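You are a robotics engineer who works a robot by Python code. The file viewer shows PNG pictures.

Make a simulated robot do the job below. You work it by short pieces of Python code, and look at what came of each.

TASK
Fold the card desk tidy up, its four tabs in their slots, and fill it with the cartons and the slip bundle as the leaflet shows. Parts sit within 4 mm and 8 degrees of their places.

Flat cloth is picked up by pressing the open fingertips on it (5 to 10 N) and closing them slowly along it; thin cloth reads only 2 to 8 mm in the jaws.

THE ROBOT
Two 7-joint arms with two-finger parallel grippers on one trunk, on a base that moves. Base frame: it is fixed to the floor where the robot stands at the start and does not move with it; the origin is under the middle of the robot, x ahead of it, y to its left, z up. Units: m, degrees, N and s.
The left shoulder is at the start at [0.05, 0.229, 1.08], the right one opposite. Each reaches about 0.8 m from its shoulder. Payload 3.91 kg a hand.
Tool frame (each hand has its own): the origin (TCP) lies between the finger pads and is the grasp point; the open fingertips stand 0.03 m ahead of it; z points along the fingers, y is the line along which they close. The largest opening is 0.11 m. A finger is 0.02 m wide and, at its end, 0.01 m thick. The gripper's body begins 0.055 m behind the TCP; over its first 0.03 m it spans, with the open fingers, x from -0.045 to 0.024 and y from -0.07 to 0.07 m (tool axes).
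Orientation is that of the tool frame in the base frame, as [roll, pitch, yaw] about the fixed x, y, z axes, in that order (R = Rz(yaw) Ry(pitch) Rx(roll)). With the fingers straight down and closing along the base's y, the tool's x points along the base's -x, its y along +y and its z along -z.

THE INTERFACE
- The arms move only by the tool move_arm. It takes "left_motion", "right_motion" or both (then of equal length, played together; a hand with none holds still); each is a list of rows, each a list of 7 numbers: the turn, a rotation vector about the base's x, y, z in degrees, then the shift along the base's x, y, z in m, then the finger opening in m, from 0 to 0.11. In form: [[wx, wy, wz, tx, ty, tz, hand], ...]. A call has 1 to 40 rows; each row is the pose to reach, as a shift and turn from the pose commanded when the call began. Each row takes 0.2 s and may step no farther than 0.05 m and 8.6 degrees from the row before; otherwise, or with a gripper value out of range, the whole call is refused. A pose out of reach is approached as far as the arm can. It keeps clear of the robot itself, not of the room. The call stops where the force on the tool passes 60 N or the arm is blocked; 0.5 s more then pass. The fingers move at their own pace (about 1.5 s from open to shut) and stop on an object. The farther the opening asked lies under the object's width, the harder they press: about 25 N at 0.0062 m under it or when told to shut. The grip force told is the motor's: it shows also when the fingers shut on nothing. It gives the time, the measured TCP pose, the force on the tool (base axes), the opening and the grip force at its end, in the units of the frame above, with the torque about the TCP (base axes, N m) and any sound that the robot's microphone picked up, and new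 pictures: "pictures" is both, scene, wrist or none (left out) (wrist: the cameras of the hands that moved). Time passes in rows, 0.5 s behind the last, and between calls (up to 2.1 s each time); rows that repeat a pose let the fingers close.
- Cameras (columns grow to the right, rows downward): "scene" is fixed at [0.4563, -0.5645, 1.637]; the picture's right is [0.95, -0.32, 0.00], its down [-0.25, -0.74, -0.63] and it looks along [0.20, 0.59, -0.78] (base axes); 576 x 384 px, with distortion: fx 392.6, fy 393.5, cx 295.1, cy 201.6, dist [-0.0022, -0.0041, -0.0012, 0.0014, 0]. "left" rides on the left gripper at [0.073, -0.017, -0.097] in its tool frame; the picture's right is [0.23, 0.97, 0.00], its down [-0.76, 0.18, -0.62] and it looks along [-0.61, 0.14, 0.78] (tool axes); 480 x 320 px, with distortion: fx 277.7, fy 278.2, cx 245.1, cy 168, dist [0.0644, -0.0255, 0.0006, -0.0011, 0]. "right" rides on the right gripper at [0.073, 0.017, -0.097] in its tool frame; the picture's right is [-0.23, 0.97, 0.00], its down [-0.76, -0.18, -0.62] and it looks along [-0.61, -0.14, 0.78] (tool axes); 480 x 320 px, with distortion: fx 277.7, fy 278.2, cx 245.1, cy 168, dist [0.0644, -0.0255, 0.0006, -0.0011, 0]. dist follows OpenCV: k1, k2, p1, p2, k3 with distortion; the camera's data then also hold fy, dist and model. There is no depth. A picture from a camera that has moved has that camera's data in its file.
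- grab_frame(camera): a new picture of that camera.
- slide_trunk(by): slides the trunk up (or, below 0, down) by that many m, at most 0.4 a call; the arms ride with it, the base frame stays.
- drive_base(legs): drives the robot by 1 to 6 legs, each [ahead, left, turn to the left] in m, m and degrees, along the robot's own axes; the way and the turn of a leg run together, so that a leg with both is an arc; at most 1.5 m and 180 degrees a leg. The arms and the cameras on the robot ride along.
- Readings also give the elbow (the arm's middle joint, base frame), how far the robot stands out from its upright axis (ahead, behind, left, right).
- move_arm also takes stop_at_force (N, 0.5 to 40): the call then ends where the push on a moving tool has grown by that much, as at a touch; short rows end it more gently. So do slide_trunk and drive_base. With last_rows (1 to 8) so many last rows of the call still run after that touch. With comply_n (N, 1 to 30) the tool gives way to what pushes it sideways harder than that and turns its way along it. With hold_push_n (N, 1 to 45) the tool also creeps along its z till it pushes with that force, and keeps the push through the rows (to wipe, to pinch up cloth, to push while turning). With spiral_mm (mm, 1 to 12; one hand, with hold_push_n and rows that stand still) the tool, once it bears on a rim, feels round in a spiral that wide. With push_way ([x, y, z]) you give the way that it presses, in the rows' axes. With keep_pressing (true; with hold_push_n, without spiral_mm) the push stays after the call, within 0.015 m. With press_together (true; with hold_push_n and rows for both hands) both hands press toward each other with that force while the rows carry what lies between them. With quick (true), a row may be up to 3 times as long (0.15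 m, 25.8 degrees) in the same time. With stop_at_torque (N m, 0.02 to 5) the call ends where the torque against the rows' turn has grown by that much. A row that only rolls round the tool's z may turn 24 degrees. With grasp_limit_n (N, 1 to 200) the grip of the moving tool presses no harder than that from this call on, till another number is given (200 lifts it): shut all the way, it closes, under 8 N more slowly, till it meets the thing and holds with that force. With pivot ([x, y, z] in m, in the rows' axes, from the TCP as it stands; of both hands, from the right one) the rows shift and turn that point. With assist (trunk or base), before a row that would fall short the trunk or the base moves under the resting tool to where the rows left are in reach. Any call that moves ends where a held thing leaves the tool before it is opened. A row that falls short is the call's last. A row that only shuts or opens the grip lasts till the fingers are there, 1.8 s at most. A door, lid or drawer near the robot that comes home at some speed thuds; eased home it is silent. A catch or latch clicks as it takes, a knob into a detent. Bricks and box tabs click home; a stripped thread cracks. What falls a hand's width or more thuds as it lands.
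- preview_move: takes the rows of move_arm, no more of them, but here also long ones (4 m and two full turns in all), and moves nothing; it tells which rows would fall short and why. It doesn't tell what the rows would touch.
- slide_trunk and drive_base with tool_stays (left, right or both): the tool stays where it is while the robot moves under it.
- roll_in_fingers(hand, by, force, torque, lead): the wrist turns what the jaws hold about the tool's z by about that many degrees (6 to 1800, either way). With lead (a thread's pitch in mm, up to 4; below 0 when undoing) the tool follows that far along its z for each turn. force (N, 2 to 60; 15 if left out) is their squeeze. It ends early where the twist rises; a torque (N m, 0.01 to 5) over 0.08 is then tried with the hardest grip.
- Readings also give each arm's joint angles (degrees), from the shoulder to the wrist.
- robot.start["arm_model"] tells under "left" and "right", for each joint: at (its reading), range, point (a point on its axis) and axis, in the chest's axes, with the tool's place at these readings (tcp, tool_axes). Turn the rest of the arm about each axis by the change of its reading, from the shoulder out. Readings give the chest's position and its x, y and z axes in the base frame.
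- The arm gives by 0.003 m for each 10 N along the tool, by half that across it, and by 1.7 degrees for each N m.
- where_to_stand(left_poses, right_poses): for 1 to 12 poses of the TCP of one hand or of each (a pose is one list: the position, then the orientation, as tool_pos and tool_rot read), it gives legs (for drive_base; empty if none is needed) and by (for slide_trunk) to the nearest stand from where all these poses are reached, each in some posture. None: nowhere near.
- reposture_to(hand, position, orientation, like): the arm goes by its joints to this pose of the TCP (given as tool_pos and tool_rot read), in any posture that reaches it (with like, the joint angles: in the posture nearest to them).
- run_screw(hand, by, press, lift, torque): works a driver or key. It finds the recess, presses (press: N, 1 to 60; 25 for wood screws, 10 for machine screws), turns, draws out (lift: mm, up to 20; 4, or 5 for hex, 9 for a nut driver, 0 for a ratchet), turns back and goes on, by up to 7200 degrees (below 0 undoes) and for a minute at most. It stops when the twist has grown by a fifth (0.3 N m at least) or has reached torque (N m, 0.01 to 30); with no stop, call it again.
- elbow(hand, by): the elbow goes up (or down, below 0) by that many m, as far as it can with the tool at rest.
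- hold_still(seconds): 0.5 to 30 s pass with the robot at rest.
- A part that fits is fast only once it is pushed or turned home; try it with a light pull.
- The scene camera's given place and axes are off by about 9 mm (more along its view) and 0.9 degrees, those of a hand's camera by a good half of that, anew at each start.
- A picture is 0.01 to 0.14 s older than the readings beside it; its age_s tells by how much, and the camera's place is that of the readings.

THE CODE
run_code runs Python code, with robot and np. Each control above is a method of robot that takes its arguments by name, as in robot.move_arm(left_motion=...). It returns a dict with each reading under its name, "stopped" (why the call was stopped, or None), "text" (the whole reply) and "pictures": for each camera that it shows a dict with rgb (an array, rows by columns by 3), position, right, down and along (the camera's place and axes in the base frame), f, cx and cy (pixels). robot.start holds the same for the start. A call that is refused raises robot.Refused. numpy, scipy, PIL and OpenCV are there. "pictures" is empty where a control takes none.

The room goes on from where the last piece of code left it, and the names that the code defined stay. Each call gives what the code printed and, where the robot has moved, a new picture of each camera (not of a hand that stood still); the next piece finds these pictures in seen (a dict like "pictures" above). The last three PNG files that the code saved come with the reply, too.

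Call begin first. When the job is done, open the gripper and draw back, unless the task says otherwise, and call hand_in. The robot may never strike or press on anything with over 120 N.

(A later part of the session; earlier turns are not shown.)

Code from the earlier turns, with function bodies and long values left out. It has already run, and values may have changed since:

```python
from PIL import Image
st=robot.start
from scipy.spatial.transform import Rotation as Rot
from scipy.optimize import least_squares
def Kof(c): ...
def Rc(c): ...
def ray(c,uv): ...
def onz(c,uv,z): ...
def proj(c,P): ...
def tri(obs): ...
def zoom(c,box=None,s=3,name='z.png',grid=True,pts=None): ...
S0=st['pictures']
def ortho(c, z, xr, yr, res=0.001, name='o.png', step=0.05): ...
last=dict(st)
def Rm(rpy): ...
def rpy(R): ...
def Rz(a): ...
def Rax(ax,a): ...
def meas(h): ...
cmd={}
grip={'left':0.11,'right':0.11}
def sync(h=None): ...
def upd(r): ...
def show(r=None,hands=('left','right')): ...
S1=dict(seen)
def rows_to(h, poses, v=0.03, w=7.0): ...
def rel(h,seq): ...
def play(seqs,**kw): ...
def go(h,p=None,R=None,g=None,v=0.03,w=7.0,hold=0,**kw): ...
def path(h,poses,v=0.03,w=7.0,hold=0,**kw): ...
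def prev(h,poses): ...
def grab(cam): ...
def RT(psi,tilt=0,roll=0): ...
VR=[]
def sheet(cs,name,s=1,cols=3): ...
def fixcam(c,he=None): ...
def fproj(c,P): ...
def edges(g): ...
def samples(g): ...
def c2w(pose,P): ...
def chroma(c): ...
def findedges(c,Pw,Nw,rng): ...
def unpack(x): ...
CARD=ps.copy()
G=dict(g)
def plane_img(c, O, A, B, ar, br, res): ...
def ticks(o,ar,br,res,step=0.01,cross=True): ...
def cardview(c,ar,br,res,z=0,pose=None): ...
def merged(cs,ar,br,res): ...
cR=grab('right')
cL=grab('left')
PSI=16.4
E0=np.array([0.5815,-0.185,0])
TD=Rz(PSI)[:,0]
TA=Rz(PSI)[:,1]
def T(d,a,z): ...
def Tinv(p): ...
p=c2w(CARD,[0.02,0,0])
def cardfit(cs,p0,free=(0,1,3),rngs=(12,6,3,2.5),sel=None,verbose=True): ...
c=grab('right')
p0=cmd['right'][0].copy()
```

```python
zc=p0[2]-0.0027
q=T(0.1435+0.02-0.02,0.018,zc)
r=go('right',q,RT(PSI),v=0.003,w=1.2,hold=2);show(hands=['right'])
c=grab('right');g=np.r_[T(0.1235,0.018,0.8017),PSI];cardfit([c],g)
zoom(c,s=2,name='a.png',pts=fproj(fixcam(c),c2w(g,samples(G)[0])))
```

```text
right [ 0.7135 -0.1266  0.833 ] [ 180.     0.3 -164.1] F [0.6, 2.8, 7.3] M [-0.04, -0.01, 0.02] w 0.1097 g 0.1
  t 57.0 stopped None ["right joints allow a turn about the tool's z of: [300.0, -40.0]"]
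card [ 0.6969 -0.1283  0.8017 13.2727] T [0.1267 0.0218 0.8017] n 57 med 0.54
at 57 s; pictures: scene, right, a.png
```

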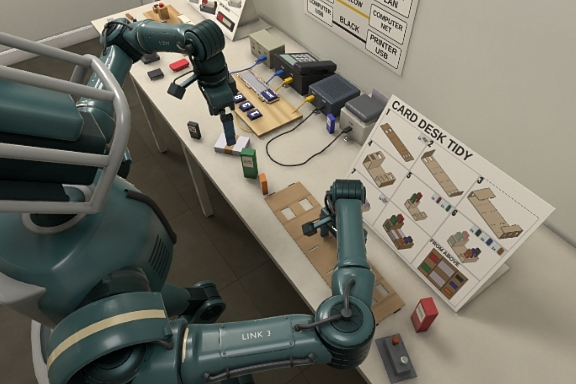

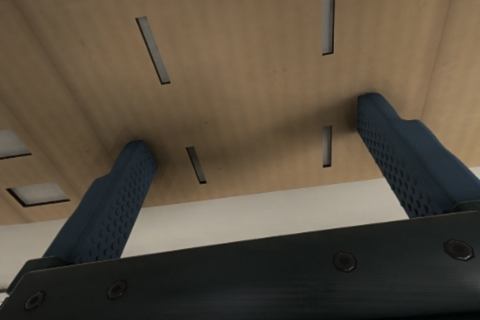

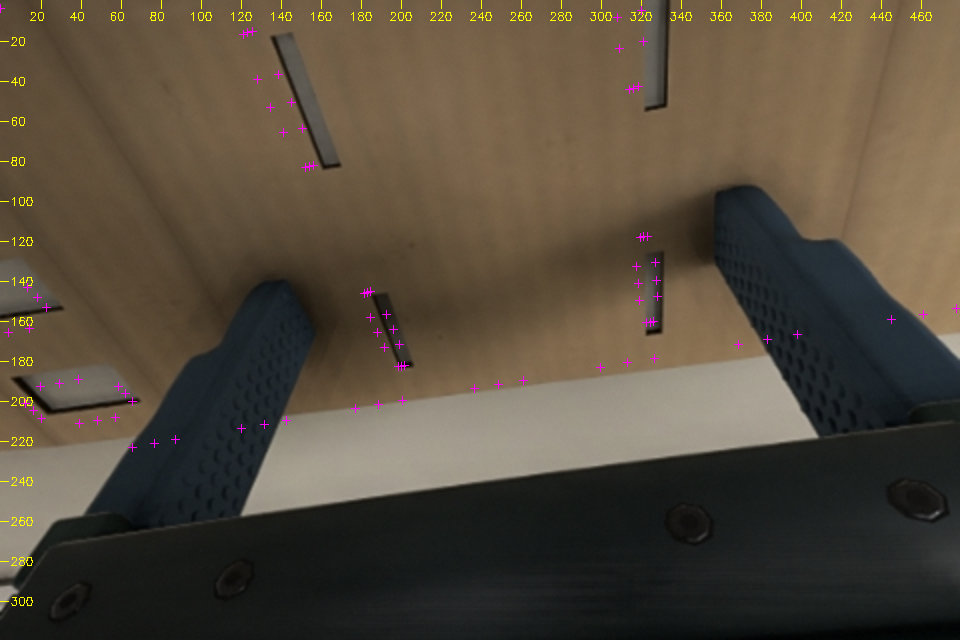

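```python
def cardpose_rel(h,ps):  # card pose relative to the tool (planar)
    p,R=meas(h);yaw=rpy(R)[2]+180;yaw=(yaw+180)%360-180
    return Rz(-yaw)@(ps[:3]-p),ps[3]-yaw
def guess(h,relp):
    p,R=meas(h);yaw=rpy(R)[2]+180;yaw=(yaw+180)%360-180
    q=p+Rz(yaw)@relp[0];return np.r_[q[:2],0.8017,yaw+relp[1]]
def slide_to(h,ps,d,a,yaw=PSI):
    rl=cardpose_rel(h,ps);y=yaw-rl[1];q=T(d,a,0)-Rz(y)@rl[0];q[2]=cmd[h][0][2]
    go(h,q,RT(y),v=0.003,w=1.0,hold=2);show(hands=[h])
    c=grab(h);return cardfit([c],guess(h,rl))
ps=cardfit([c],g)
ps=slide_to('right',ps,0.105,0.016)
c2=grab('left');zoom(c2,(60,20,300,180),s=5,name='a.png',pts=fproj(fixcam(c2),c2w(ps,[[0.0575,0.244,0],[-0.0575,0.244,0]])))
```

```text
card [ 0.6969 -0.1283  0.8017 13.2727] T [0.1267 0.0218 0.8017] n 57 med 0.54
right [ 0.6934 -0.1365  0.8322] [-179.9    0.4 -161.5] F [1.8, 1.8, 6.6] M [-0.01, -0.04, -0.02] w 0.1097 g 0.1
  t 59.1 stopped None ["right joints allow a turn about the tool's z of: [300.0, -40.0]"]
card [ 0.6807 -0.1358  0.8017 14.4657] T [0.1091 0.0192 0.8017] n 64 med 0.26
at 59 s; pictures: scene, right, a.png
```

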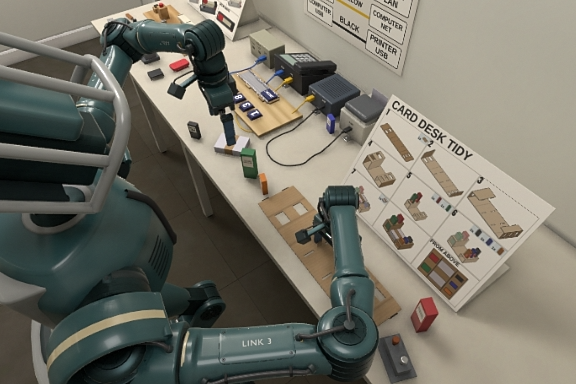

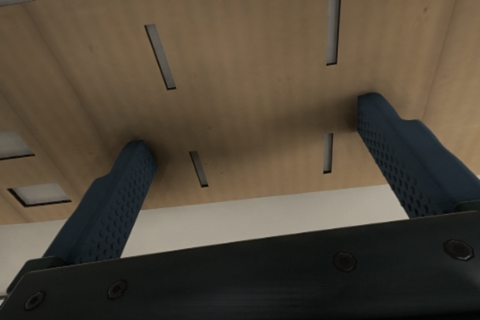

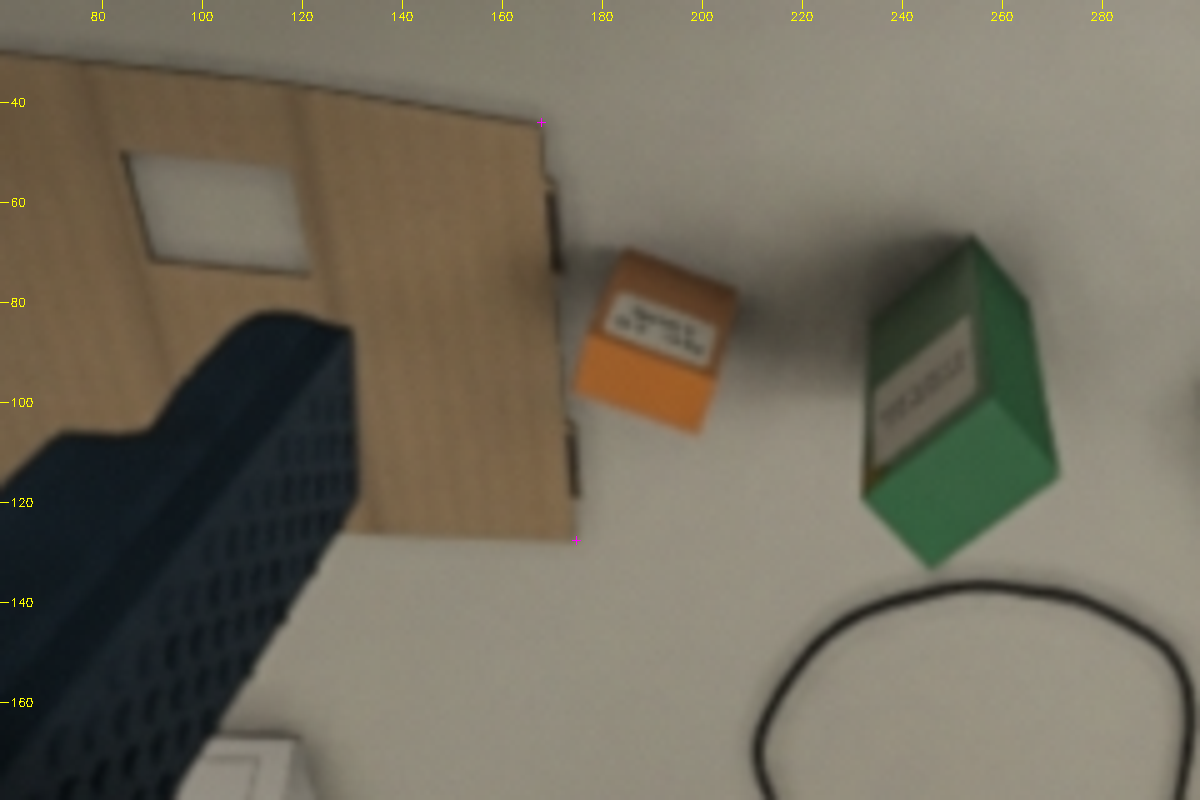

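```python
ps=slide_to('right',ps,0.065,0.019,PSI+0.7)
ps=slide_to('right',ps,0.035,0.021,PSI+0.4)
ps=slide_to('right',ps,0.024,0.021,PSI+0.3)
```

```text
right [ 0.6506 -0.1491  0.8323] [-179.9    0.1 -159.1] F [2.3, 0.6, 5.8] M [0.0, -0.03, 0.02] w 0.1097 g 0.1
  t 62.6 stopped None ["right joints allow a turn about the tool's z of: [290.0, -50.0]"]
card [ 0.6474 -0.1452  0.8017 15.7855] T [0.0745 0.0196 0.8017] n 78 med 0.32
right [ 0.6112 -0.1587  0.8342] [-180.     0.5 -158.6] F [2.6, 0.6, 8.6] M [0.04, 0.01, -0.03] w 0.1098 g 0.1
  t 65.9 stopped None ["right joints allow a turn about the tool's z of: [290.0, -50.0]"]
card [ 0.6168 -0.152   0.8017 15.2654] T [0.0432 0.0216 0.8017] n 78 med 0.13
right [ 0.5916 -0.1656  0.8334] [ 180.     0.3 -157.6] F [2.9, 0.4, 6.0] M [0.03, -0.01, -0.03] w 0.1098 g 0.1
  t 67.8 stopped None ["right joints allow a turn about the tool's z of: [290.0, -50.0]"]
card [ 0.6009 -0.1572  0.8017 15.7034] T [0.0265 0.0212 0.8017] n 76 med 0.44
at 68 s; pictures: scene, right
```

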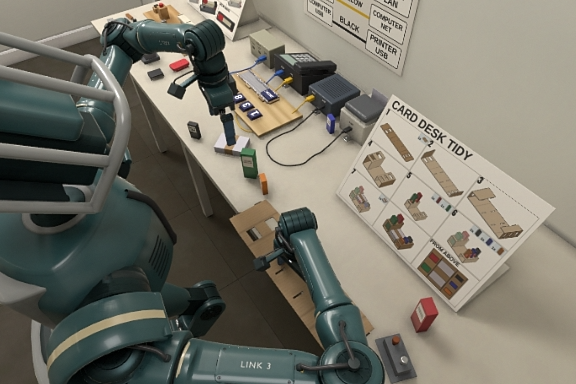

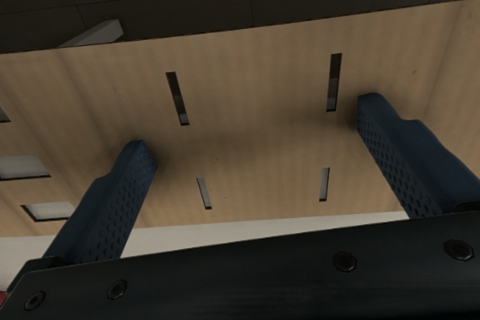

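```python
p=cmd['right'][0]
r=go('right',p+[0,0,0.02],v=0.005)
r=go('right',T(0.0,-0.04,0.97),RT(25,-8),hold=1);cR=grab('right');show(hands=['right'])
CARD=cardfit([cR],ps)
r=go('right',T(-0.04,-0.16,1.0),RT(16,0),hold=1);cR2=grab('right')
r=go('left',T(0.0,0.19,0.99),RT(5,-8),hold=1);cL=grab('left');cardfit([cL],CARD)
ar,br=(0.32,-0.26),(0.12,-0.1)
Image.fromarray(np.vstack([ticks(cardview(fixcam(c),ar,br,0.0004),ar,br,0.0004,0.02) for c in(cR,cL)])).save('a.png')
AM=st['arm_model']
def fk(h,q):
    m=AM[h];Tm=np.eye(4);pts=[]
    for i in range(7):
        pt=np.array(m['point'][i]);pts.append(Tm[:3,:3]@pt+Tm[:3,3])
        R=Rax(m['axis'][i],q[i]-m['at'][i]);A=np.eye(4);A[:3,:3]=R;A[:3,3]=pt-R@pt;Tm=Tm@A
    return Tm[:3,:3]@np.array(m['tcp'])+Tm[:3,3],Tm[:3,:3]@np.array(m['tool_axes']).T,pts
C=np.array(last['chest axes']).T;cp=np.array(last['chest position'])
for h in('left','right'):
    p,R,pts=fk(h,last[h+'_joint angles']);print(cp+C@p,rpy(C@R),last[h+'_tool_pos'],last[h+'_tool_rot'],last[h+'_joint angles'])
print(last['text'])
```

```text
right [ 0.5912 -0.2219  0.9687] [-180.    -8.1 -155.3] F [-1.0, 0.7, -0.4] M [0.0, -0.01, -0.07] w 0.1098 g 0.1
  t 71.1 stopped None ["right joints allow a turn about the tool's z of: [320.0, -50.0]"]
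card [ 0.5986 -0.1573  0.8017 15.7391] T [0.0242 0.0218 0.8017] n 125 med 0.12
card [ 0.5996 -0.1583  0.8017 15.8049] T [0.0249 0.0205 0.8017] n 66 med 0.25
[ 0.5259 -0.0033  0.9914] [-179.9843   -7.7852 -175.2026] [0.5264, -0.0034, 0.9909] [-180.0, -7.7, -175.1] [106.3, 29.8, -87.5, 113.6, -65.0, 94.9, -96.9]
[ 0.5868 -0.3508  0.9978] [-179.939     0.0101 -164.0923] [0.5881, -0.3503, 0.998] [-179.9, 0.2, -164.1] [105.4, 68.5, -84.3, 122.0, -74.3, 103.8, -133.2]
time: 75.1
left_tool_pos: [0.5264, -0.0034, 0.9909]
left_tool_rot: [-180.0, -7.7, -175.1]
left_ft_force: [0.9, -0.2, -0.6]
left_moment: [-0.02, 0.01, 0.04]
left_gripper_width: 0.1101
left_grasp_force: 0.1
left_joint angles: [106.3, 29.8, -87.5, 113.6, -65.0, 94.9, -96.9]
left_elbow: [0.4709, 0.2848, 1.1533]
right_tool_pos: [0.5881, -0.3503, 0.998]
right_tool_rot: [-179.9, 0.2, -164.1]
right_ft_force: [0.0, -0.4, -0.4]
right_moment: [-0.02, -0.03, 0.0]
right_gripper_width: 0.1098
right_grasp_force: 0.1
right_joint angles: [105.4, 68.5, -84.3, 122.0, -74.3, 103.8, -133.2]
right_elbow: [0.4387, -0.5993, 1.1123]
left joints allow a turn about the tool's z of: [80.0, -310.0]
trunk travel left (down, up): [-0.293, 0.21]
robot x, y, heading: [0.1971, -0.1155, 6.8]
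stands out: [0.406, 0.295, 0.422, 0.573]
chest position: [0.1988, -0.1149, 1.074]
chest axes: [[0.9925, 0.1221, 0.0], [-0.1221, 0.9925, -0.0001], [0.0, 0.0001, 1.0]]
at 75 s; pictures: scene, right, left, a.png
```

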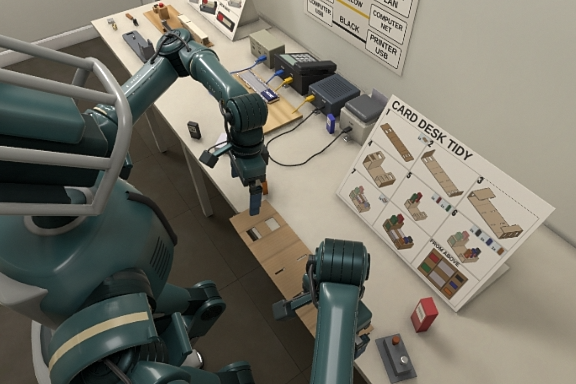

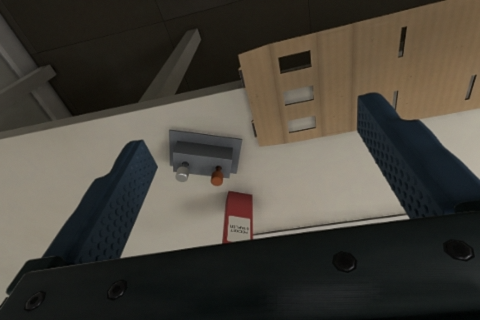

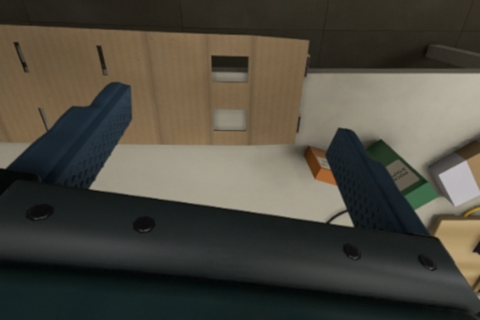

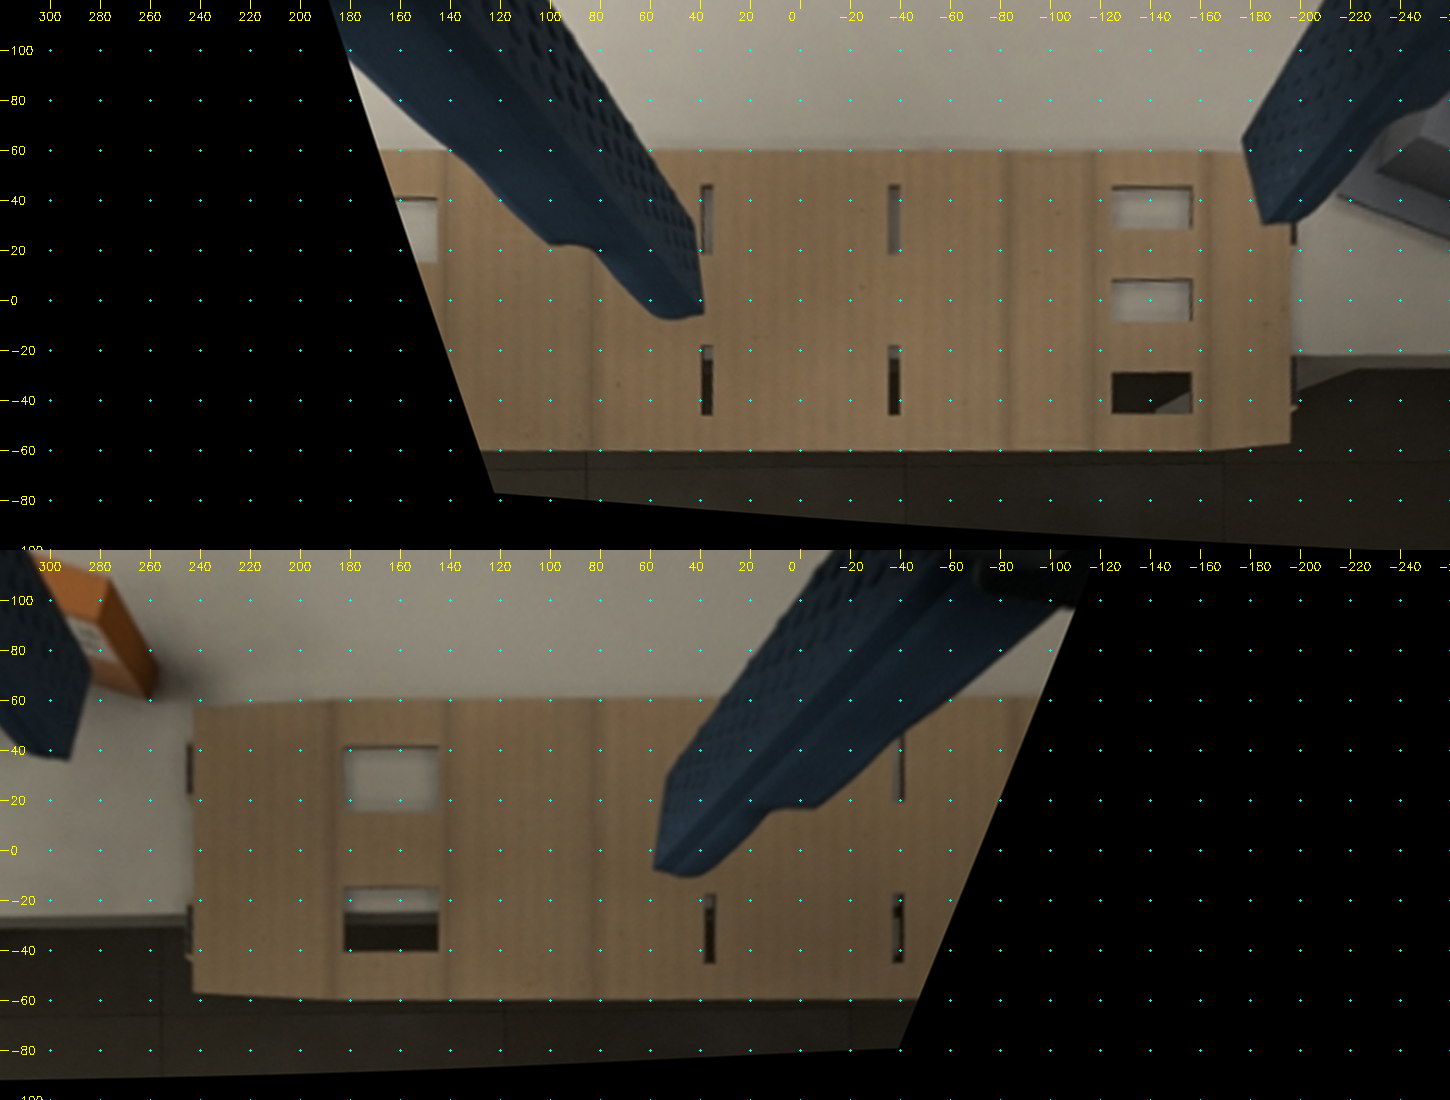

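```python
print(onz(fixcam(VR[4]),(82,92),0.03),onz(fixcam(VR[4]),(40,150),0.1),onz(fixcam(VR[4]),(20,200),0.48))
R=RT(-80,15)
print(prev('right',[((0.50,-0.40,1.10),R)]))
r=go('right',(0.50,-0.40,1.10),R,hold=1);c=grab('right');zoom(c,s=2,name='a.png')
R=RT(-125,20)
print(prev('right',[((0.48,-0.42,1.12),R)]))
r=go('right',(0.48,-0.42,1.12),R,hold=1);c2=grab('right');zoom(c2,s=2,name='b.png');show(hands=['right'])
```

```text
[ 0.1866 -0.6582  0.03  ] [ 0.0254 -0.9153  0.1   ] [ 0.2077 -0.7736  0.48  ]
every row is in reach
right hand would fall short: row 1 (row 1: joint 1, 6 at its end (1 is at the shoulder); short by 0.029 m and 37.0 degrees; another posture of the arm reaches the last pose; with assist the robot looks for a place from which the rows are in reach)
!! off target right [ 0.017   0.0176 -0.0182]
right [ 0.497  -0.4024  1.1018] [-179.6   15.8   90.2] F [-0.2, -0.9, 0.0] M [0.01, 0.01, 0.01] w 0.1098 g 0.1
  t 79.3 stopped None ['right hand out of reach, approached as far as the arm can: row 2 (row 2: joint 1, 6 at its end (1 is at the shoulder); short by 0.005 m and 3.0 degrees)', "right joints allow a turn about the tool's z of: [200.0, -140.0]"]
at 79 s; pictures: scene, right, a.png, b.png
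```

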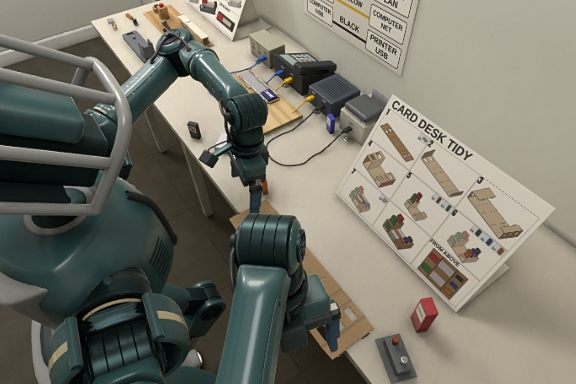

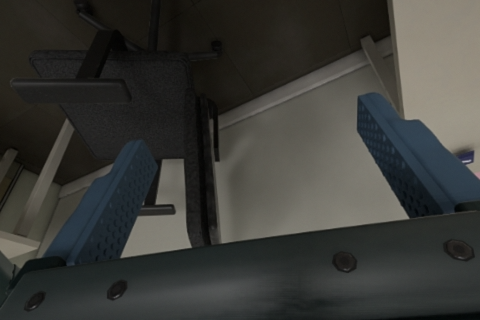

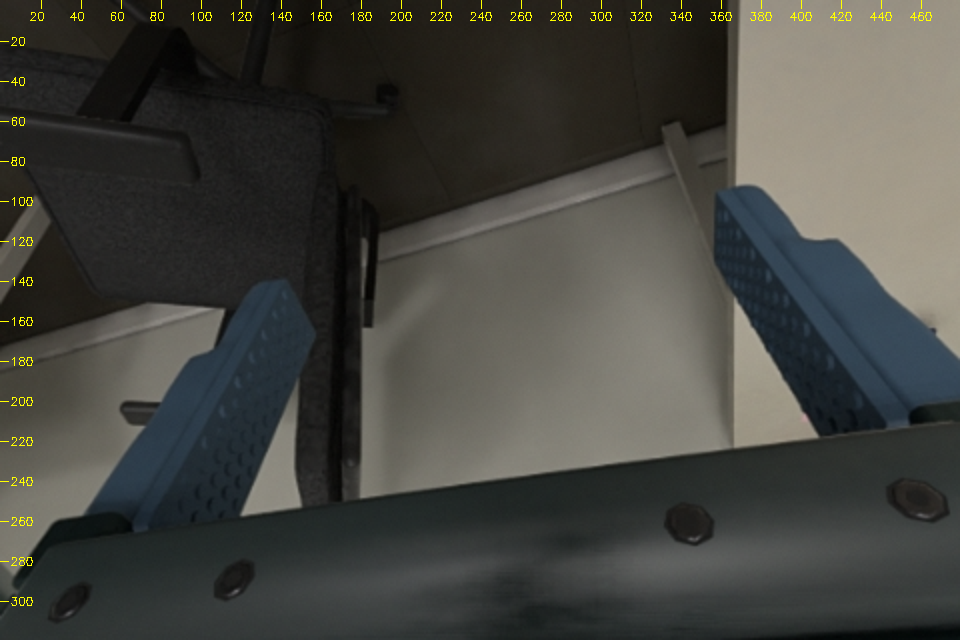

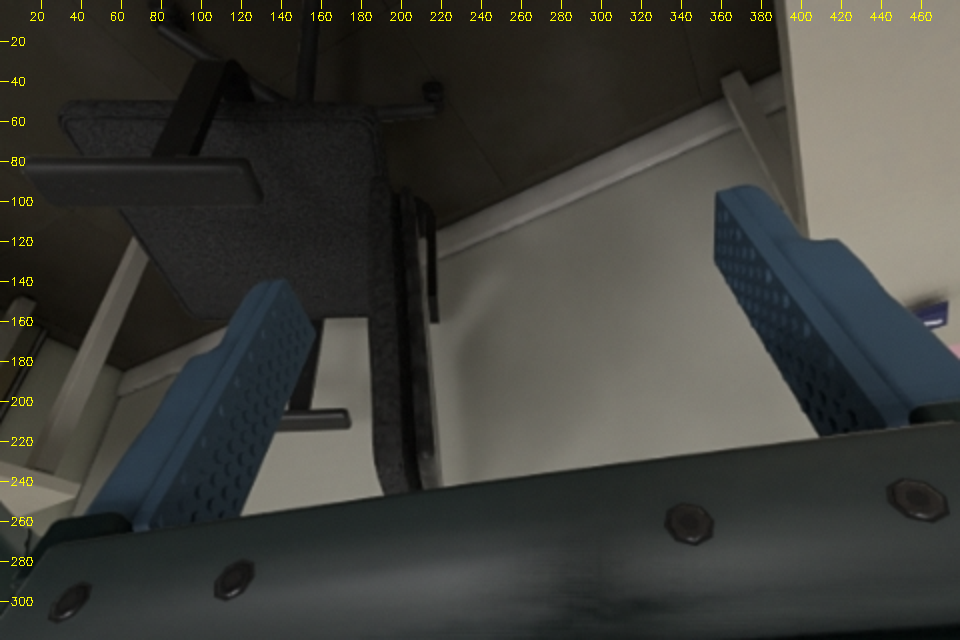

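```python
cA,cB=c,c2
r=go('right',(0.46,-0.40,1.02),RT(-95,10),hold=1);show(hands=['right'])
r=go('right',(0.40,-0.52,0.98),RT(-105,22),hold=1) if prev('right',[((0.40,-0.52,0.98),RT(-105,22))]).startswith('every') and False else r
cC=grab('right')
def bright(c):
    return (255*(c['rgb']/255.)**0.55).astype('u1')
zoom(bright(cC),s=2,name='a.png');zoom(bright(cB),s=2,name='b.png');zoom(bright(VR[4]),(0,0,240,320),s=3,name='c.png')
```

```text
right [ 0.4586 -0.3993  1.0194] [-179.9   10.2   85.1] F [0.7, -0.2, 0.6] M [-0.02, -0.03, 0.03] w 0.1098 g 0.1
  t 80.3 stopped None ["right joints allow a turn about the tool's z of: [190.0, -150.0]"]
at 80 s; pictures: scene, right, a.png, b.png, c.png
```

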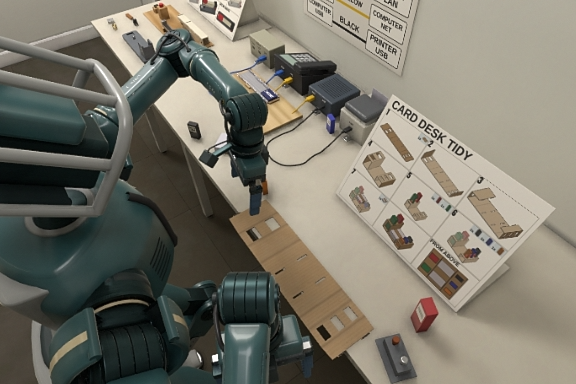

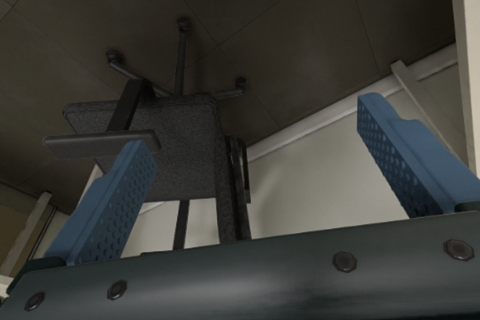

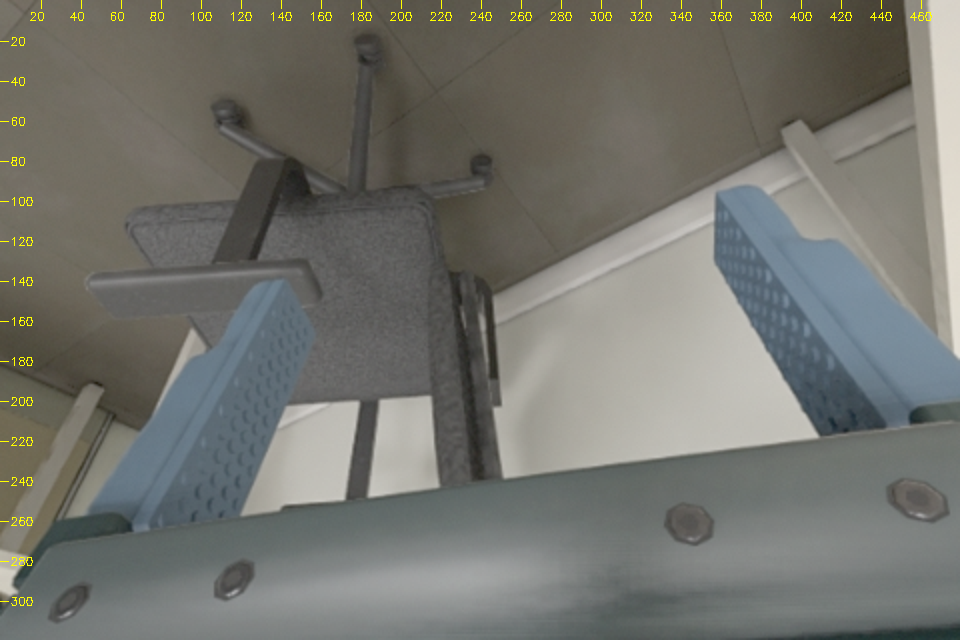

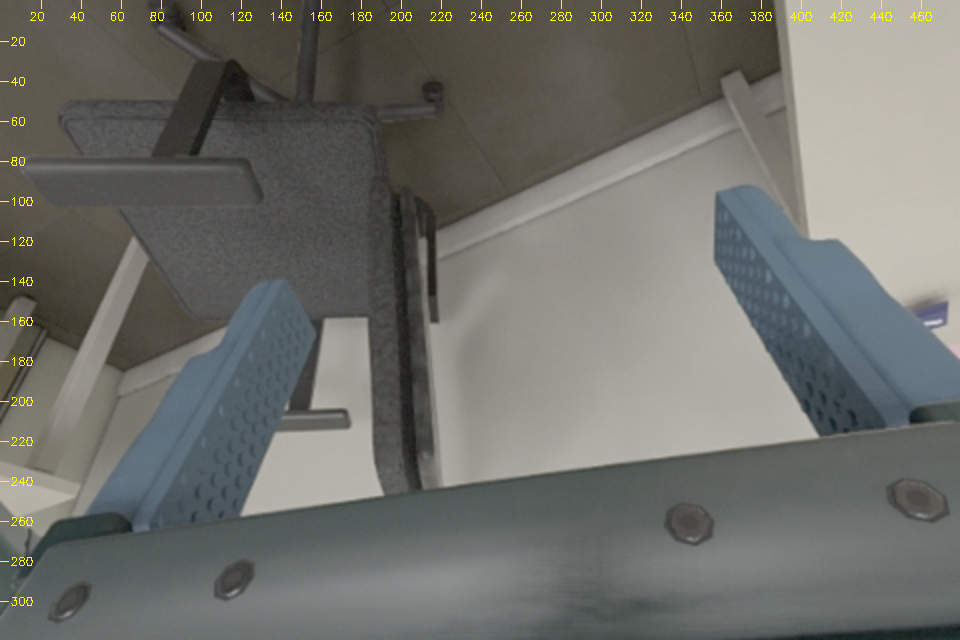

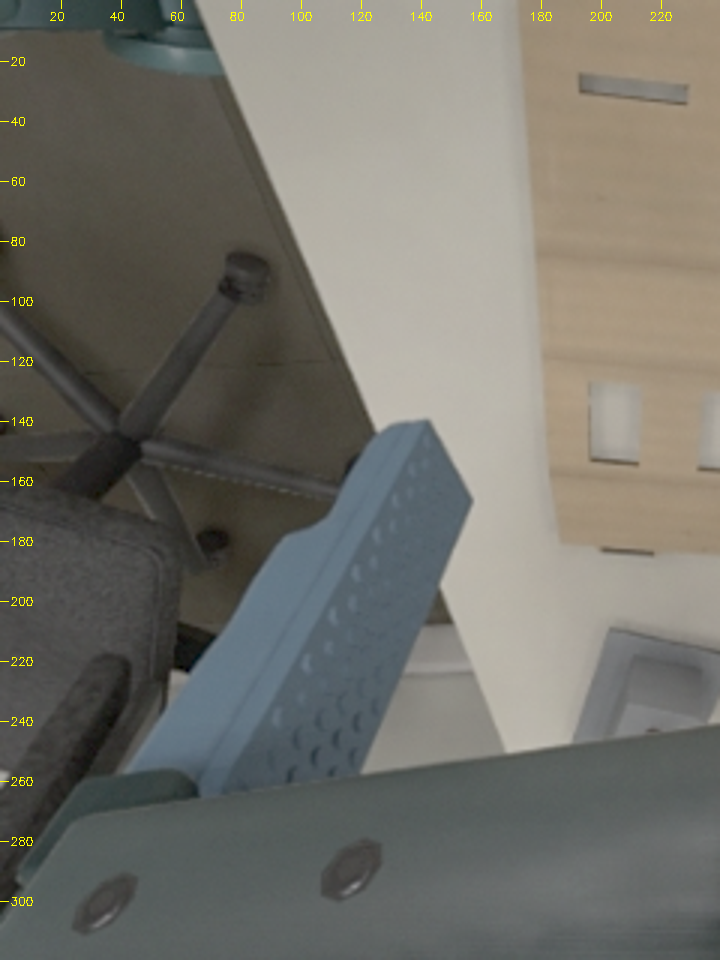

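```python
fB,fC=fixcam(cB),fixcam(cC)
print('wheels',onz(fC,[(184,22),(112,55),(240,81)],0.03))
print('arm end near back',tri([(fB,(123,79)),(fC,(152,129))]),tri([(fB,(10,81)),(fC,(43,138))]))
print('seat',tri([(fB,(29,55)),(fC,(62,108))]),tri([(fB,(186,56)),(fC,(214,97))]))
print('back',tri([(fB,(202,94)),(fC,(232,137))]), tri([(fB,(217,160)),(fC,(248,202))]))
print(onz(fB,[(195,140),(195,170),(195,200)],0.95))
```

```text
wheels [[ 0.1868 -0.645   0.03  ]
 [-0.1311 -0.6689  0.03  ]
 [ 0.3031 -0.9299  0.03  ]]
arm end near back (array([ 0.1713, -0.6506,  0.6013]), [array([-0.5,  0. ]), array([ 0.5, -0.1])]) (array([-0.0679, -0.5939,  0.6055]), [array([-0.7, -0.3]), array([0.7, 0.2])])
seat (array([-0.1758, -0.6488,  0.3762]), [array([-1. , -0.6]), array([1. , 0.4])]) (array([ 0.2528, -0.7879,  0.3241]), [array([ 0.5, -0.4]), array([-0.5,  0.5])])
back (array([ 0.3244, -0.7633,  0.5667]), [array([ 0., -0.]), array([-0.,  0.])]) (array([ 0.2895, -1.0106,  0.5994]), [array([-0.1,  0. ]), array([ 0.1, -0. ])])
[[ 0.4134 -0.534   0.95  ]
 [ 0.3917 -0.5911  0.95  ]
 [ 0.3626 -0.6679  0.95  ]]
at 80 s; pictures: none, as the robot has not moved
```

```python
TH=0.0026
SIDE={'R':dict(s=-1,c1=0.0835,l1=0.034,l2=0.046,l3=0.0325),'L':dict(s=1,c1=0.0845,l1=0.058,l2=0.046,l3=0.0555)}
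def chain(side,a1,a2,a3):
    # mid-plane points (card coords, z=0 is the card's top) of crease 1,2,3, end; direction angle of end panel
    S=SIDE[side];s=S['s'];p=np.array([0,s*S['c1'],-TH/2]);pts=[p];A=0
    for l,a in((S['l1'],a1),(S['l2'],a2),(S['l3'],a3)):
        A+=a;p=p+l*np.array([0,s*np.cos(np.radians(A)),np.sin(np.radians(A))]);pts.append(p)
    return pts,A
def foldpose(side,a,gl,gx,flip,card=None):
    # gl: grip centre distance from crease 3; gx: TCP's across coordinate; flip: +1 camera to the left at start
    card=CARD if card is None else card
    S=SIDE[side];pts,A=chain(side,*a);d=(pts[3]-pts[2])/S['l3']
    p=pts[2]+gl*d+[gx,0,0]
    R0=np.array([[0,flip,0],[0,0,flip],[1,0,0]],float).T
    return c2w(card,p),Rz(card[3])@Rax([1,0,0],S['s']*A)@R0
def ik(h,p,R,q0,chest,qref=None,wq=0.0005):
    cp,ch=chest;C=Rz(ch);pl=C.T@(p-cp);Rl=C.T@R;rg=np.array(AM[h]['range'])
    qref=q0 if qref is None else qref
    def f(q):
        a,b,_=fk(h,q);return np.r_[(a-pl)*10,Rot.from_matrix(b@Rl.T).as_rotvec(),wq*np.radians(q-qref)*10]
    s=least_squares(f,np.clip(q0,rg[:,0]+2.1,rg[:,1]-2.1),bounds=(rg[:,0]+2,rg[:,1]-2),x_scale=50)
    return s.x,np.linalg.norm(s.fun[:6]),cp+C@fk(h,s.x)[2][3]
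traj=[(0,0,0),(0,0,45),(0,0,90),(0,45,90),(0,90,90),(45,90,90),(90,90,90)]
chest=(np.array([0.05,-0.23,1.08]),12)
for h,side,gl,gx in(('right','R',0.018,-0.057),('left','L',0.033,-0.061)):
  for flip in(1,-1):
    for seed in([40,30,-40,100,0,40,0],[40,30,-40,100,90,40,0],[40,30,-40,100,-90,40,0]):
        q=np.array(seed,float);print(h,flip,seed)
        for k,a in enumerate(traj):
            q,e,el=ik(h,*foldpose(side,a,gl,gx,flip),q,chest)
            if k%2==0: print('   ',a,np.round(q),round(e,3),el.round(2))
```

```text
right 1 [40, 30, -40, 100, 0, 40, 0]
    (0, 0, 0) [  6.  43. -41. 109. 119.  39.  10.] 0.0 [ 0.23 -0.63  0.85]
    (0, 0, 90) [ 21.  50. -60. 112. 125.  52. -77.] 0.0 [ 0.28 -0.65  0.89]
    (0, 90, 90) [  42.   45.  -83.  116.  134.   69. -170.] 0.0 [ 0.34 -0.61  0.91]
    (90, 90, 90) [  85.   11. -145.  103.  162.  102. -170.] 0.848 [ 0.45 -0.43  1.04]
right 1 [40, 30, -40, 100, 90, 40, 0]
    (0, 0, 0) [  9.  45. -44. 109. 119.  41.  12.] 0.0 [ 0.24 -0.64  0.86]
    (0, 0, 90) [ 24.  51. -63. 112. 125.  53. -76.] 0.0 [ 0.28 -0.65  0.89]
    (0, 90, 90) [  42.   45.  -83.  116.  134.   69. -170.] 0.0 [ 0.34 -0.61  0.91]
    (90, 90, 90) [  85.   11. -145.  103.  162.  102. -170.] 0.848 [ 0.45 -0.43  1.04]
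right 1 [40, 30, -40, 100, -90, 40, 0]
    (0, 0, 0) [ -10.    3.   -0.  109. -162.   10. -105.] 0.0 [ 0.12 -0.47  0.77]
    (0, 0, 90) [  -7.   22.   -9.  112. -162.   12. -170.] 0.249 [ 0.16 -0.56  0.79]
    (0, 90, 90) [ 102.    9. -145.  115. -162.   99. -123.] 0.382 [ 0.45 -0.42  1.13]
    (90, 90, 90) [  94.   -3. -145.  106. -161.  106. -170.] 0.768 [ 0.44 -0.35  1.09]
right -1 [40, 30, -40, 100, 0, 40, 0]
    (0, 0, 0) [  29.   54.  -72.  109.  123.   55. -157.] 0.0 [ 0.3  -0.66  0.91]
    (0, 0, 90) [  89.   52. -145.  100.   99.   56. -170.] 0.717 [ 0.39 -0.63  1.06]
    (0, 90, 90) [  76.   39. -124.  116.  -34.  -86. -149.] 0.0 [ 0.42 -0.57  1.01]
    (90, 90, 90) [  94.   -3. -145.  106.   20. -106. -170.] 0.768 [ 0.44 -0.35  1.09]
right -1 [40, 30, -40, 100, 90, 40, 0]
    (0, 0, 0) [  35.   54.  -79.  109.  124.   58. -155.] 0.0 [ 0.31 -0.66  0.92]
    (0, 0, 90) [  89.   52. -145.  100.   99.   56. -170.] 0.717 [ 0.39 -0.63  1.06]
    (0, 90, 90) [  76.   39. -124.  116.  -34.  -86. -149.] 0.0 [ 0.42 -0.57  1.01]
    (90, 90, 90) [  94.   -3. -145.  106.   20. -106. -170.] 0.768 [ 0.44 -0.35  1.09]
right -1 [40, 30, -40, 100, -90, 40, 0]
    (0, 0, 0) [ -4.  29. -22. 109. -59. -25.  -6.] 0.0 [ 0.18 -0.59  0.81]
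    (0, 0, 90) [ 10.  44. -45. 112. -56. -44. -85.] 0.0 [ 0.24 -0.63  0.85]
    (0, 90, 90) [  42.   45.  -83.  116.  -46.  -69. -170.] 0.0 [ 0.34 -0.61  0.91]
    (90, 90, 90) [  94.   -3. -145.  106.   20. -106. -170.] 0.768 [ 0.44 -0.35  1.09]
left 1 [40, 30, -40, 100, 0, 40, 0]
    (0, 0, 0) [-12.   6. -17. 112. -67. -24. -22.] 0.0 [-0.    0.02  0.77]
    (0, 0, 90) [   1.   21.  -38.  116.  -61.  -49. -107.] 0.0 [0.05 0.11 0.79]
    (0, 90, 90) [  55.   25.  -99.  110.  -38.  -95. -170.] 0.0 [0.26 0.17 0.91]
    (90, 90, 90) [ 103.  -20. -145.  102.   36.  -97. -170.] 0.665 [ 0.35 -0.05  1.13]
left 1 [40, 30, -40, 100, 90, 40, 0]
    (0, 0, 0) [  32.   44.  -80.  112.  126.   75. -167.] 0.0 [0.14 0.23 0.88]
    (0, 0, 90) [  85.   17. -145.  110.  162.  111. -170.] 0.879 [0.32 0.15 1.04]
    (0, 90, 90) [  95.   -0. -145.  110.    6. -109. -123.] 0.0 [0.36 0.06 1.09]
    (90, 90, 90) [ 103.  -20. -145.  102.   36.  -97. -170.] 0.665 [ 0.35 -0.05  1.13]
left 1 [40, 30, -40, 100, -90, 40, 0]
    (0, 0, 0) [-11.  11. -21. 112. -68. -29. -18.] 0.0 [0.   0.05 0.78]
    (0, 0, 90) [   3.   24.  -41.  116.  -60.  -52. -104.] 0.0 [0.06 0.12 0.79]
    (0, 90, 90) [  55.   25.  -99.  110.  -38.  -95. -170.] 0.0 [0.26 0.17 0.91]
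    (90, 90, 90) [ 103.  -20. -145.  102.   36.  -97. -170.] 0.665 [ 0.35 -0.05  1.13]
left -1 [40, 30, -40, 100, 0, 40, 0]
    (0, 0, 0) [ -1.  27. -38. 112. 114.  47.  -5.] 0.0 [0.04 0.14 0.8 ]
    (0, 0, 90) [ 15.  33. -56. 116. 123.  64. -96.] 0.0 [0.1  0.17 0.82]
    (0, 90, 90) [  55.   25.  -99.  110.  142.   95. -170.] 0.0 [0.26 0.16 0.91]
    (90, 90, 90) [  87.    0. -145.  100.  162.   97. -170.] 0.914 [0.36 0.06 1.05]
left -1 [40, 30, -40, 100, 90, 40, 0]
    (0, 0, 0) [  5.  33. -46. 112. 117.  54.  -1.] 0.0 [0.06 0.17 0.81]
    (0, 0, 90) [ 21.  36. -64. 116. 126.  69. -92.] 0.0 [0.12 0.19 0.84]
    (0, 90, 90) [  55.   25.  -99.  110.  142.   95. -170.] 0.0 [0.26 0.16 0.91]
    (90, 90, 90) [  87.    0. -145.  100.  162.   97. -170.] 0.914 [0.36 0.06 1.05]
left -1 [40, 30, -40, 100, -90, 40, 0]
    (0, 0, 0) [ -16.  -19.    0.  112. -162.    6. -126.] 0.0 [ 0.01 -0.11  0.79]
    (0, 0, 90) [  -9.   17.  -13.  118. -162.   18. -170.] 0.495 [0.01 0.08 0.78]
    (0, 90, 90) [  98.   -5. -145.  110. -162.  107. -119.] 0.101 [0.36 0.03 1.11]
    (90, 90, 90) [ 103.  -20. -145.  102. -144.   97. -170.] 0.665 [ 0.35 -0.05  1.13]
at 80 s; pictures: none, as the robot has not moved
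```

```python
r=go('right',(0.56,-0.36,1.0),RT(10,0));show(hands=['right'])
r=go('left',(0.56,0.06,1.0),RT(5,0))
r=upd(robot.drive_base(legs=[[-0.155,-0.057,1]]));sync();print(r['text'])
```

```text
right [ 0.5587 -0.3613  1.0007] [ 179.9    0.1 -169.7] F [0.4, 0.9, -0.6] M [0.01, -0.01, 0.03] w 0.1098 g 0.0
  t 84.0 stopped None ["right joints allow a turn about the tool's z of: [300.0, -40.0]"]
time: 86.8
left_tool_pos: [0.4103, -0.0094, 1.0018]
left_tool_rot: [179.9, 0.1, -174.0]
left_ft_force: [-0.3, 0.4, -0.5]
left_moment: [-0.02, 0.0, 0.01]
left_gripper_width: 0.1101
left_grasp_force: 0.1
left_joint angles: [107.0, 39.9, -87.0, 114.8, -72.4, 97.1, -105.8]
left_elbow: [0.2827, 0.2594, 1.1484]
right_tool_pos: [0.4187, -0.4286, 1.0022]
right_tool_rot: [-180.0, 0.2, -168.8]
right_ft_force: [-0.2, 0.5, 0.6]
right_moment: [-0.04, -0.01, 0.0]
right_gripper_width: 0.1098
right_grasp_force: 0.0
right_joint angles: [133.8, 71.9, -113.4, 127.5, -68.6, 96.8, -128.9]
right_elbow: [0.2649, -0.6839, 1.147]
trunk travel left (down, up): [-0.294, 0.209]
robot x, y, heading: [0.0498, -0.1877, 8.1]
stands out: [0.424, 0.295, 0.472, 0.584]
chest position: [0.0546, -0.1897, 1.074]
chest axes: [[0.9902, 0.14, 0.0003], [-0.14, 0.9902, 0.0001], [-0.0003, -0.0001, 1.0]]
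at 87 s; pictures: scene, right, left
```

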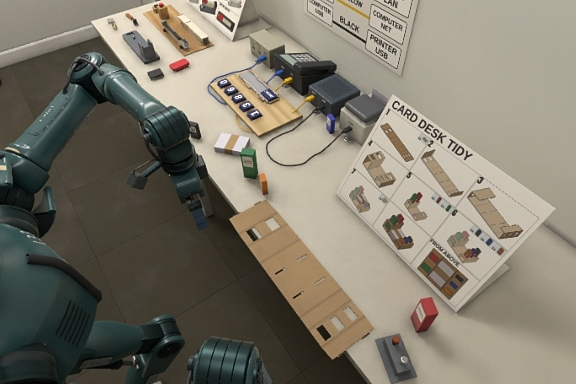

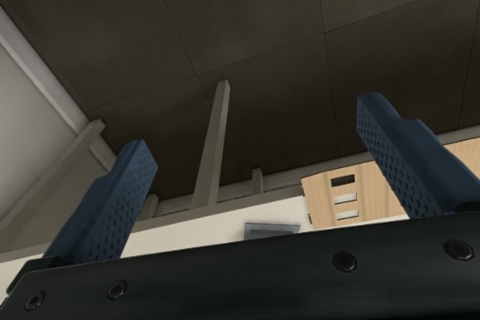

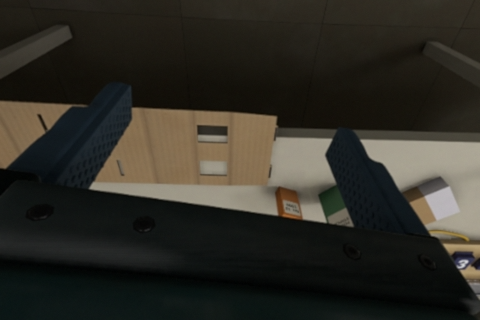

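```python
def chest(): 
    C=np.array(last['chest axes']);return np.array(last['chest position']),np.degrees(np.arctan2(C[0,1],C[0,0]))
def repo(h,p,R,like=None):
    kw={} if like is None else {'like':[float(a) for a in like]}
    r=upd(robot.reposture_to(hand=h,position=[float(a) for a in p],orientation=[float(a) for a in rpy(R)],**kw))
    sync(h);show(hands=[h]);print(last[h+'_joint angles'],last[h+'_elbow']);return r
pg,Rg=foldpose('L',(0,0,0),0.033,-0.061,-1)
q=np.array([0,25,-38,112,-62,-45,160.])
for a in traj:
    q,e,el=ik('left',*foldpose('L',a,0.033,-0.061,-1),q,chest());print(a,q.round(),round(e,3),el.round(2))
pp=np.array([0.53,0.05,1.03])
q,e,el=ik('left',pp,Rg,np.array([30,25,-45,112,-62,-60,160.]),chest());print(q.round(),e,el)
r=go('left',(0.48,0.05,1.05),g=0.03)
r=repo('left',pp,Rg,q)
```

```text
(0, 0, 0) [ -7.  21. -35. 116. -70. -48. 170.] 0.0 [0.04 0.14 0.78]
(0, 0, 45) [ -0.  26. -42. 119. -64. -57. 123.] 0.0 [0.07 0.17 0.79]
(0, 0, 90) [  7.  27. -51. 118. -62. -65.  78.] 0.0 [0.1  0.18 0.79]
(0, 45, 90) [ 17.  24. -60. 118. -58. -74.  30.] 0.0 [0.15 0.17 0.8 ]
(0, 90, 90) [ 26.  19. -69. 111. -57. -81. -11.] 0.0 [0.19 0.15 0.81]
(45, 90, 90) [ 35.  14. -78. 105. -53. -89. -53.] 0.0 [0.24 0.12 0.83]
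(90, 90, 90) [ 41.   9. -87.  96. -48. -94. -89.] 0.0 [0.27 0.1  0.84]
[ 34.  28. -39. 133. -25. -80. 140.] 4.0815593143377975e-05 [0.2184 0.2022 0.8503]
left [0.5298 0.0503 1.0289] [-90.1   0.1 -74.1] F [-1.0, -0.8, -1.1] M [0.01, 0.04, 0.0] w 0.0297 g 0.1
  t 93.1 stopped None []
[128.1, 28.0, -141.4, 132.4, 11.0, -92.3, -136.6] [0.2824, 0.2072, 1.2345]
at 93 s; pictures: scene, left
```

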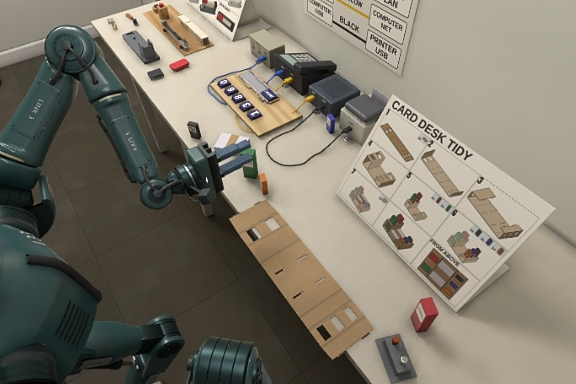

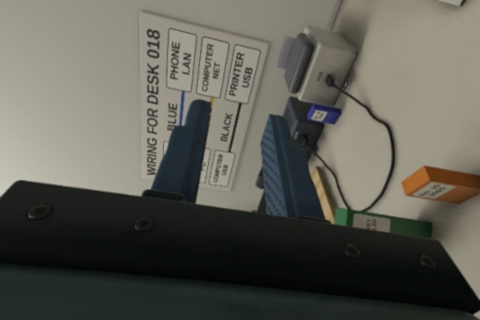

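```python
def roll(h,ang,step=15):
    p,R=cmd[h];n=int(np.ceil(abs(ang)/step))
    r=play({h:[(p,R@Rz(ang*i/n),grip[h]) for i in range(1,n+1)]});return r
def js(h): print(h,last[h+'_joint angles'],last[h+'_elbow'],'chest z',last['chest position'][2])
roll('left',-150);js('left')
r=upd(robot.elbow(hand='left',by=-0.35));show(hands=['left']);js('left')
```

```text
left [80.0, 47.2, -89.4, 132.3, -9.4, -93.3, -29.2] [0.2628, 0.2876, 1.0361] chest z 1.0737
left [0.5298 0.0502 1.0296] [ 90.1 -30.1 106.1] F [0.4, 0.7, -0.4] M [0.03, 0.0, 0.01] w 0.0297 g 0.0
  t 98.1 stopped None ['left hand out of reach, approached as far as the arm can: row 1']
left [16.4, -3.4, -17.5, 132.4, -29.2, -63.2, -103.9] [0.1781, 0.0362, 0.7818] chest z 1.0735
at 98 s; pictures: scene, left
```

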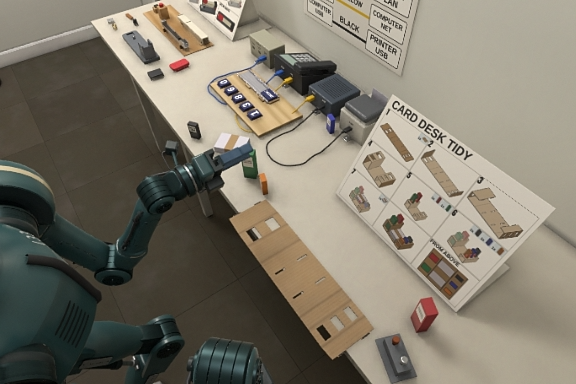

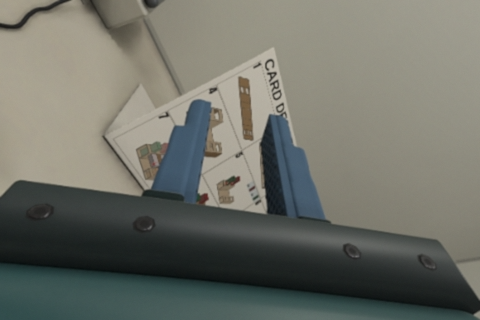

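```python
roll('left',-210);js('left')
pre=pg-0.06*Rg[:,2]
r=path('left',[((pre[0],pre[1],0.98),Rg,None),(pre+[0,0,0.03],Rg,None)],hold=1);show(hands=['left']);js('left')
tr=[(0,0,a) for a in range(0,91,15)]+[(0,a,90) for a in range(15,91,15)]+[(a,90,90) for a in range(15,91,15)]
print(prev('left',[foldpose('L',a,0.033,-0.061,-1) for a in tr[:12]]))
c=grab('left');zoom(c,s=3,name='a.png',pts=fproj(fixcam(c),c2w(CARD,[[0.0575,0.244,0],[-0.0575,0.244,0],[-0.06,0.1885,0],[-0.06,0.1425,0],[-0.06,0.0845,0]])))
```

```text
left [15.8, -5.1, -16.3, 132.6, -28.1, -62.2, 103.7] [0.1755, 0.0266, 0.7811] chest z 1.0735
!! off target left [0.0363 0.0094 0.1652]
left [0.4583 0.0325 0.9956] [-90.    0.2 -74.4] F [0.0, -0.4, 0.7] M [-0.02, 0.04, -0.04] w 0.0297 g 0.0
  t 102.5 stopped None ['left hand out of reach, approached as far as the arm can: row 4 (row 4: joint 4 at its end (1 is at the shoulder); short by 0.016 m and 0.0 degrees)', "left joints allow a turn about the tool's z of: [360.0, 0.0]"]
left [0.7, 0.8, -25.4, 143.9, -38.4, -61.1, 112.0] [0.092, 0.0425, 0.7661] chest z 1.0738
every row is in reach
at 103 s; pictures: scene, left, a.png
```

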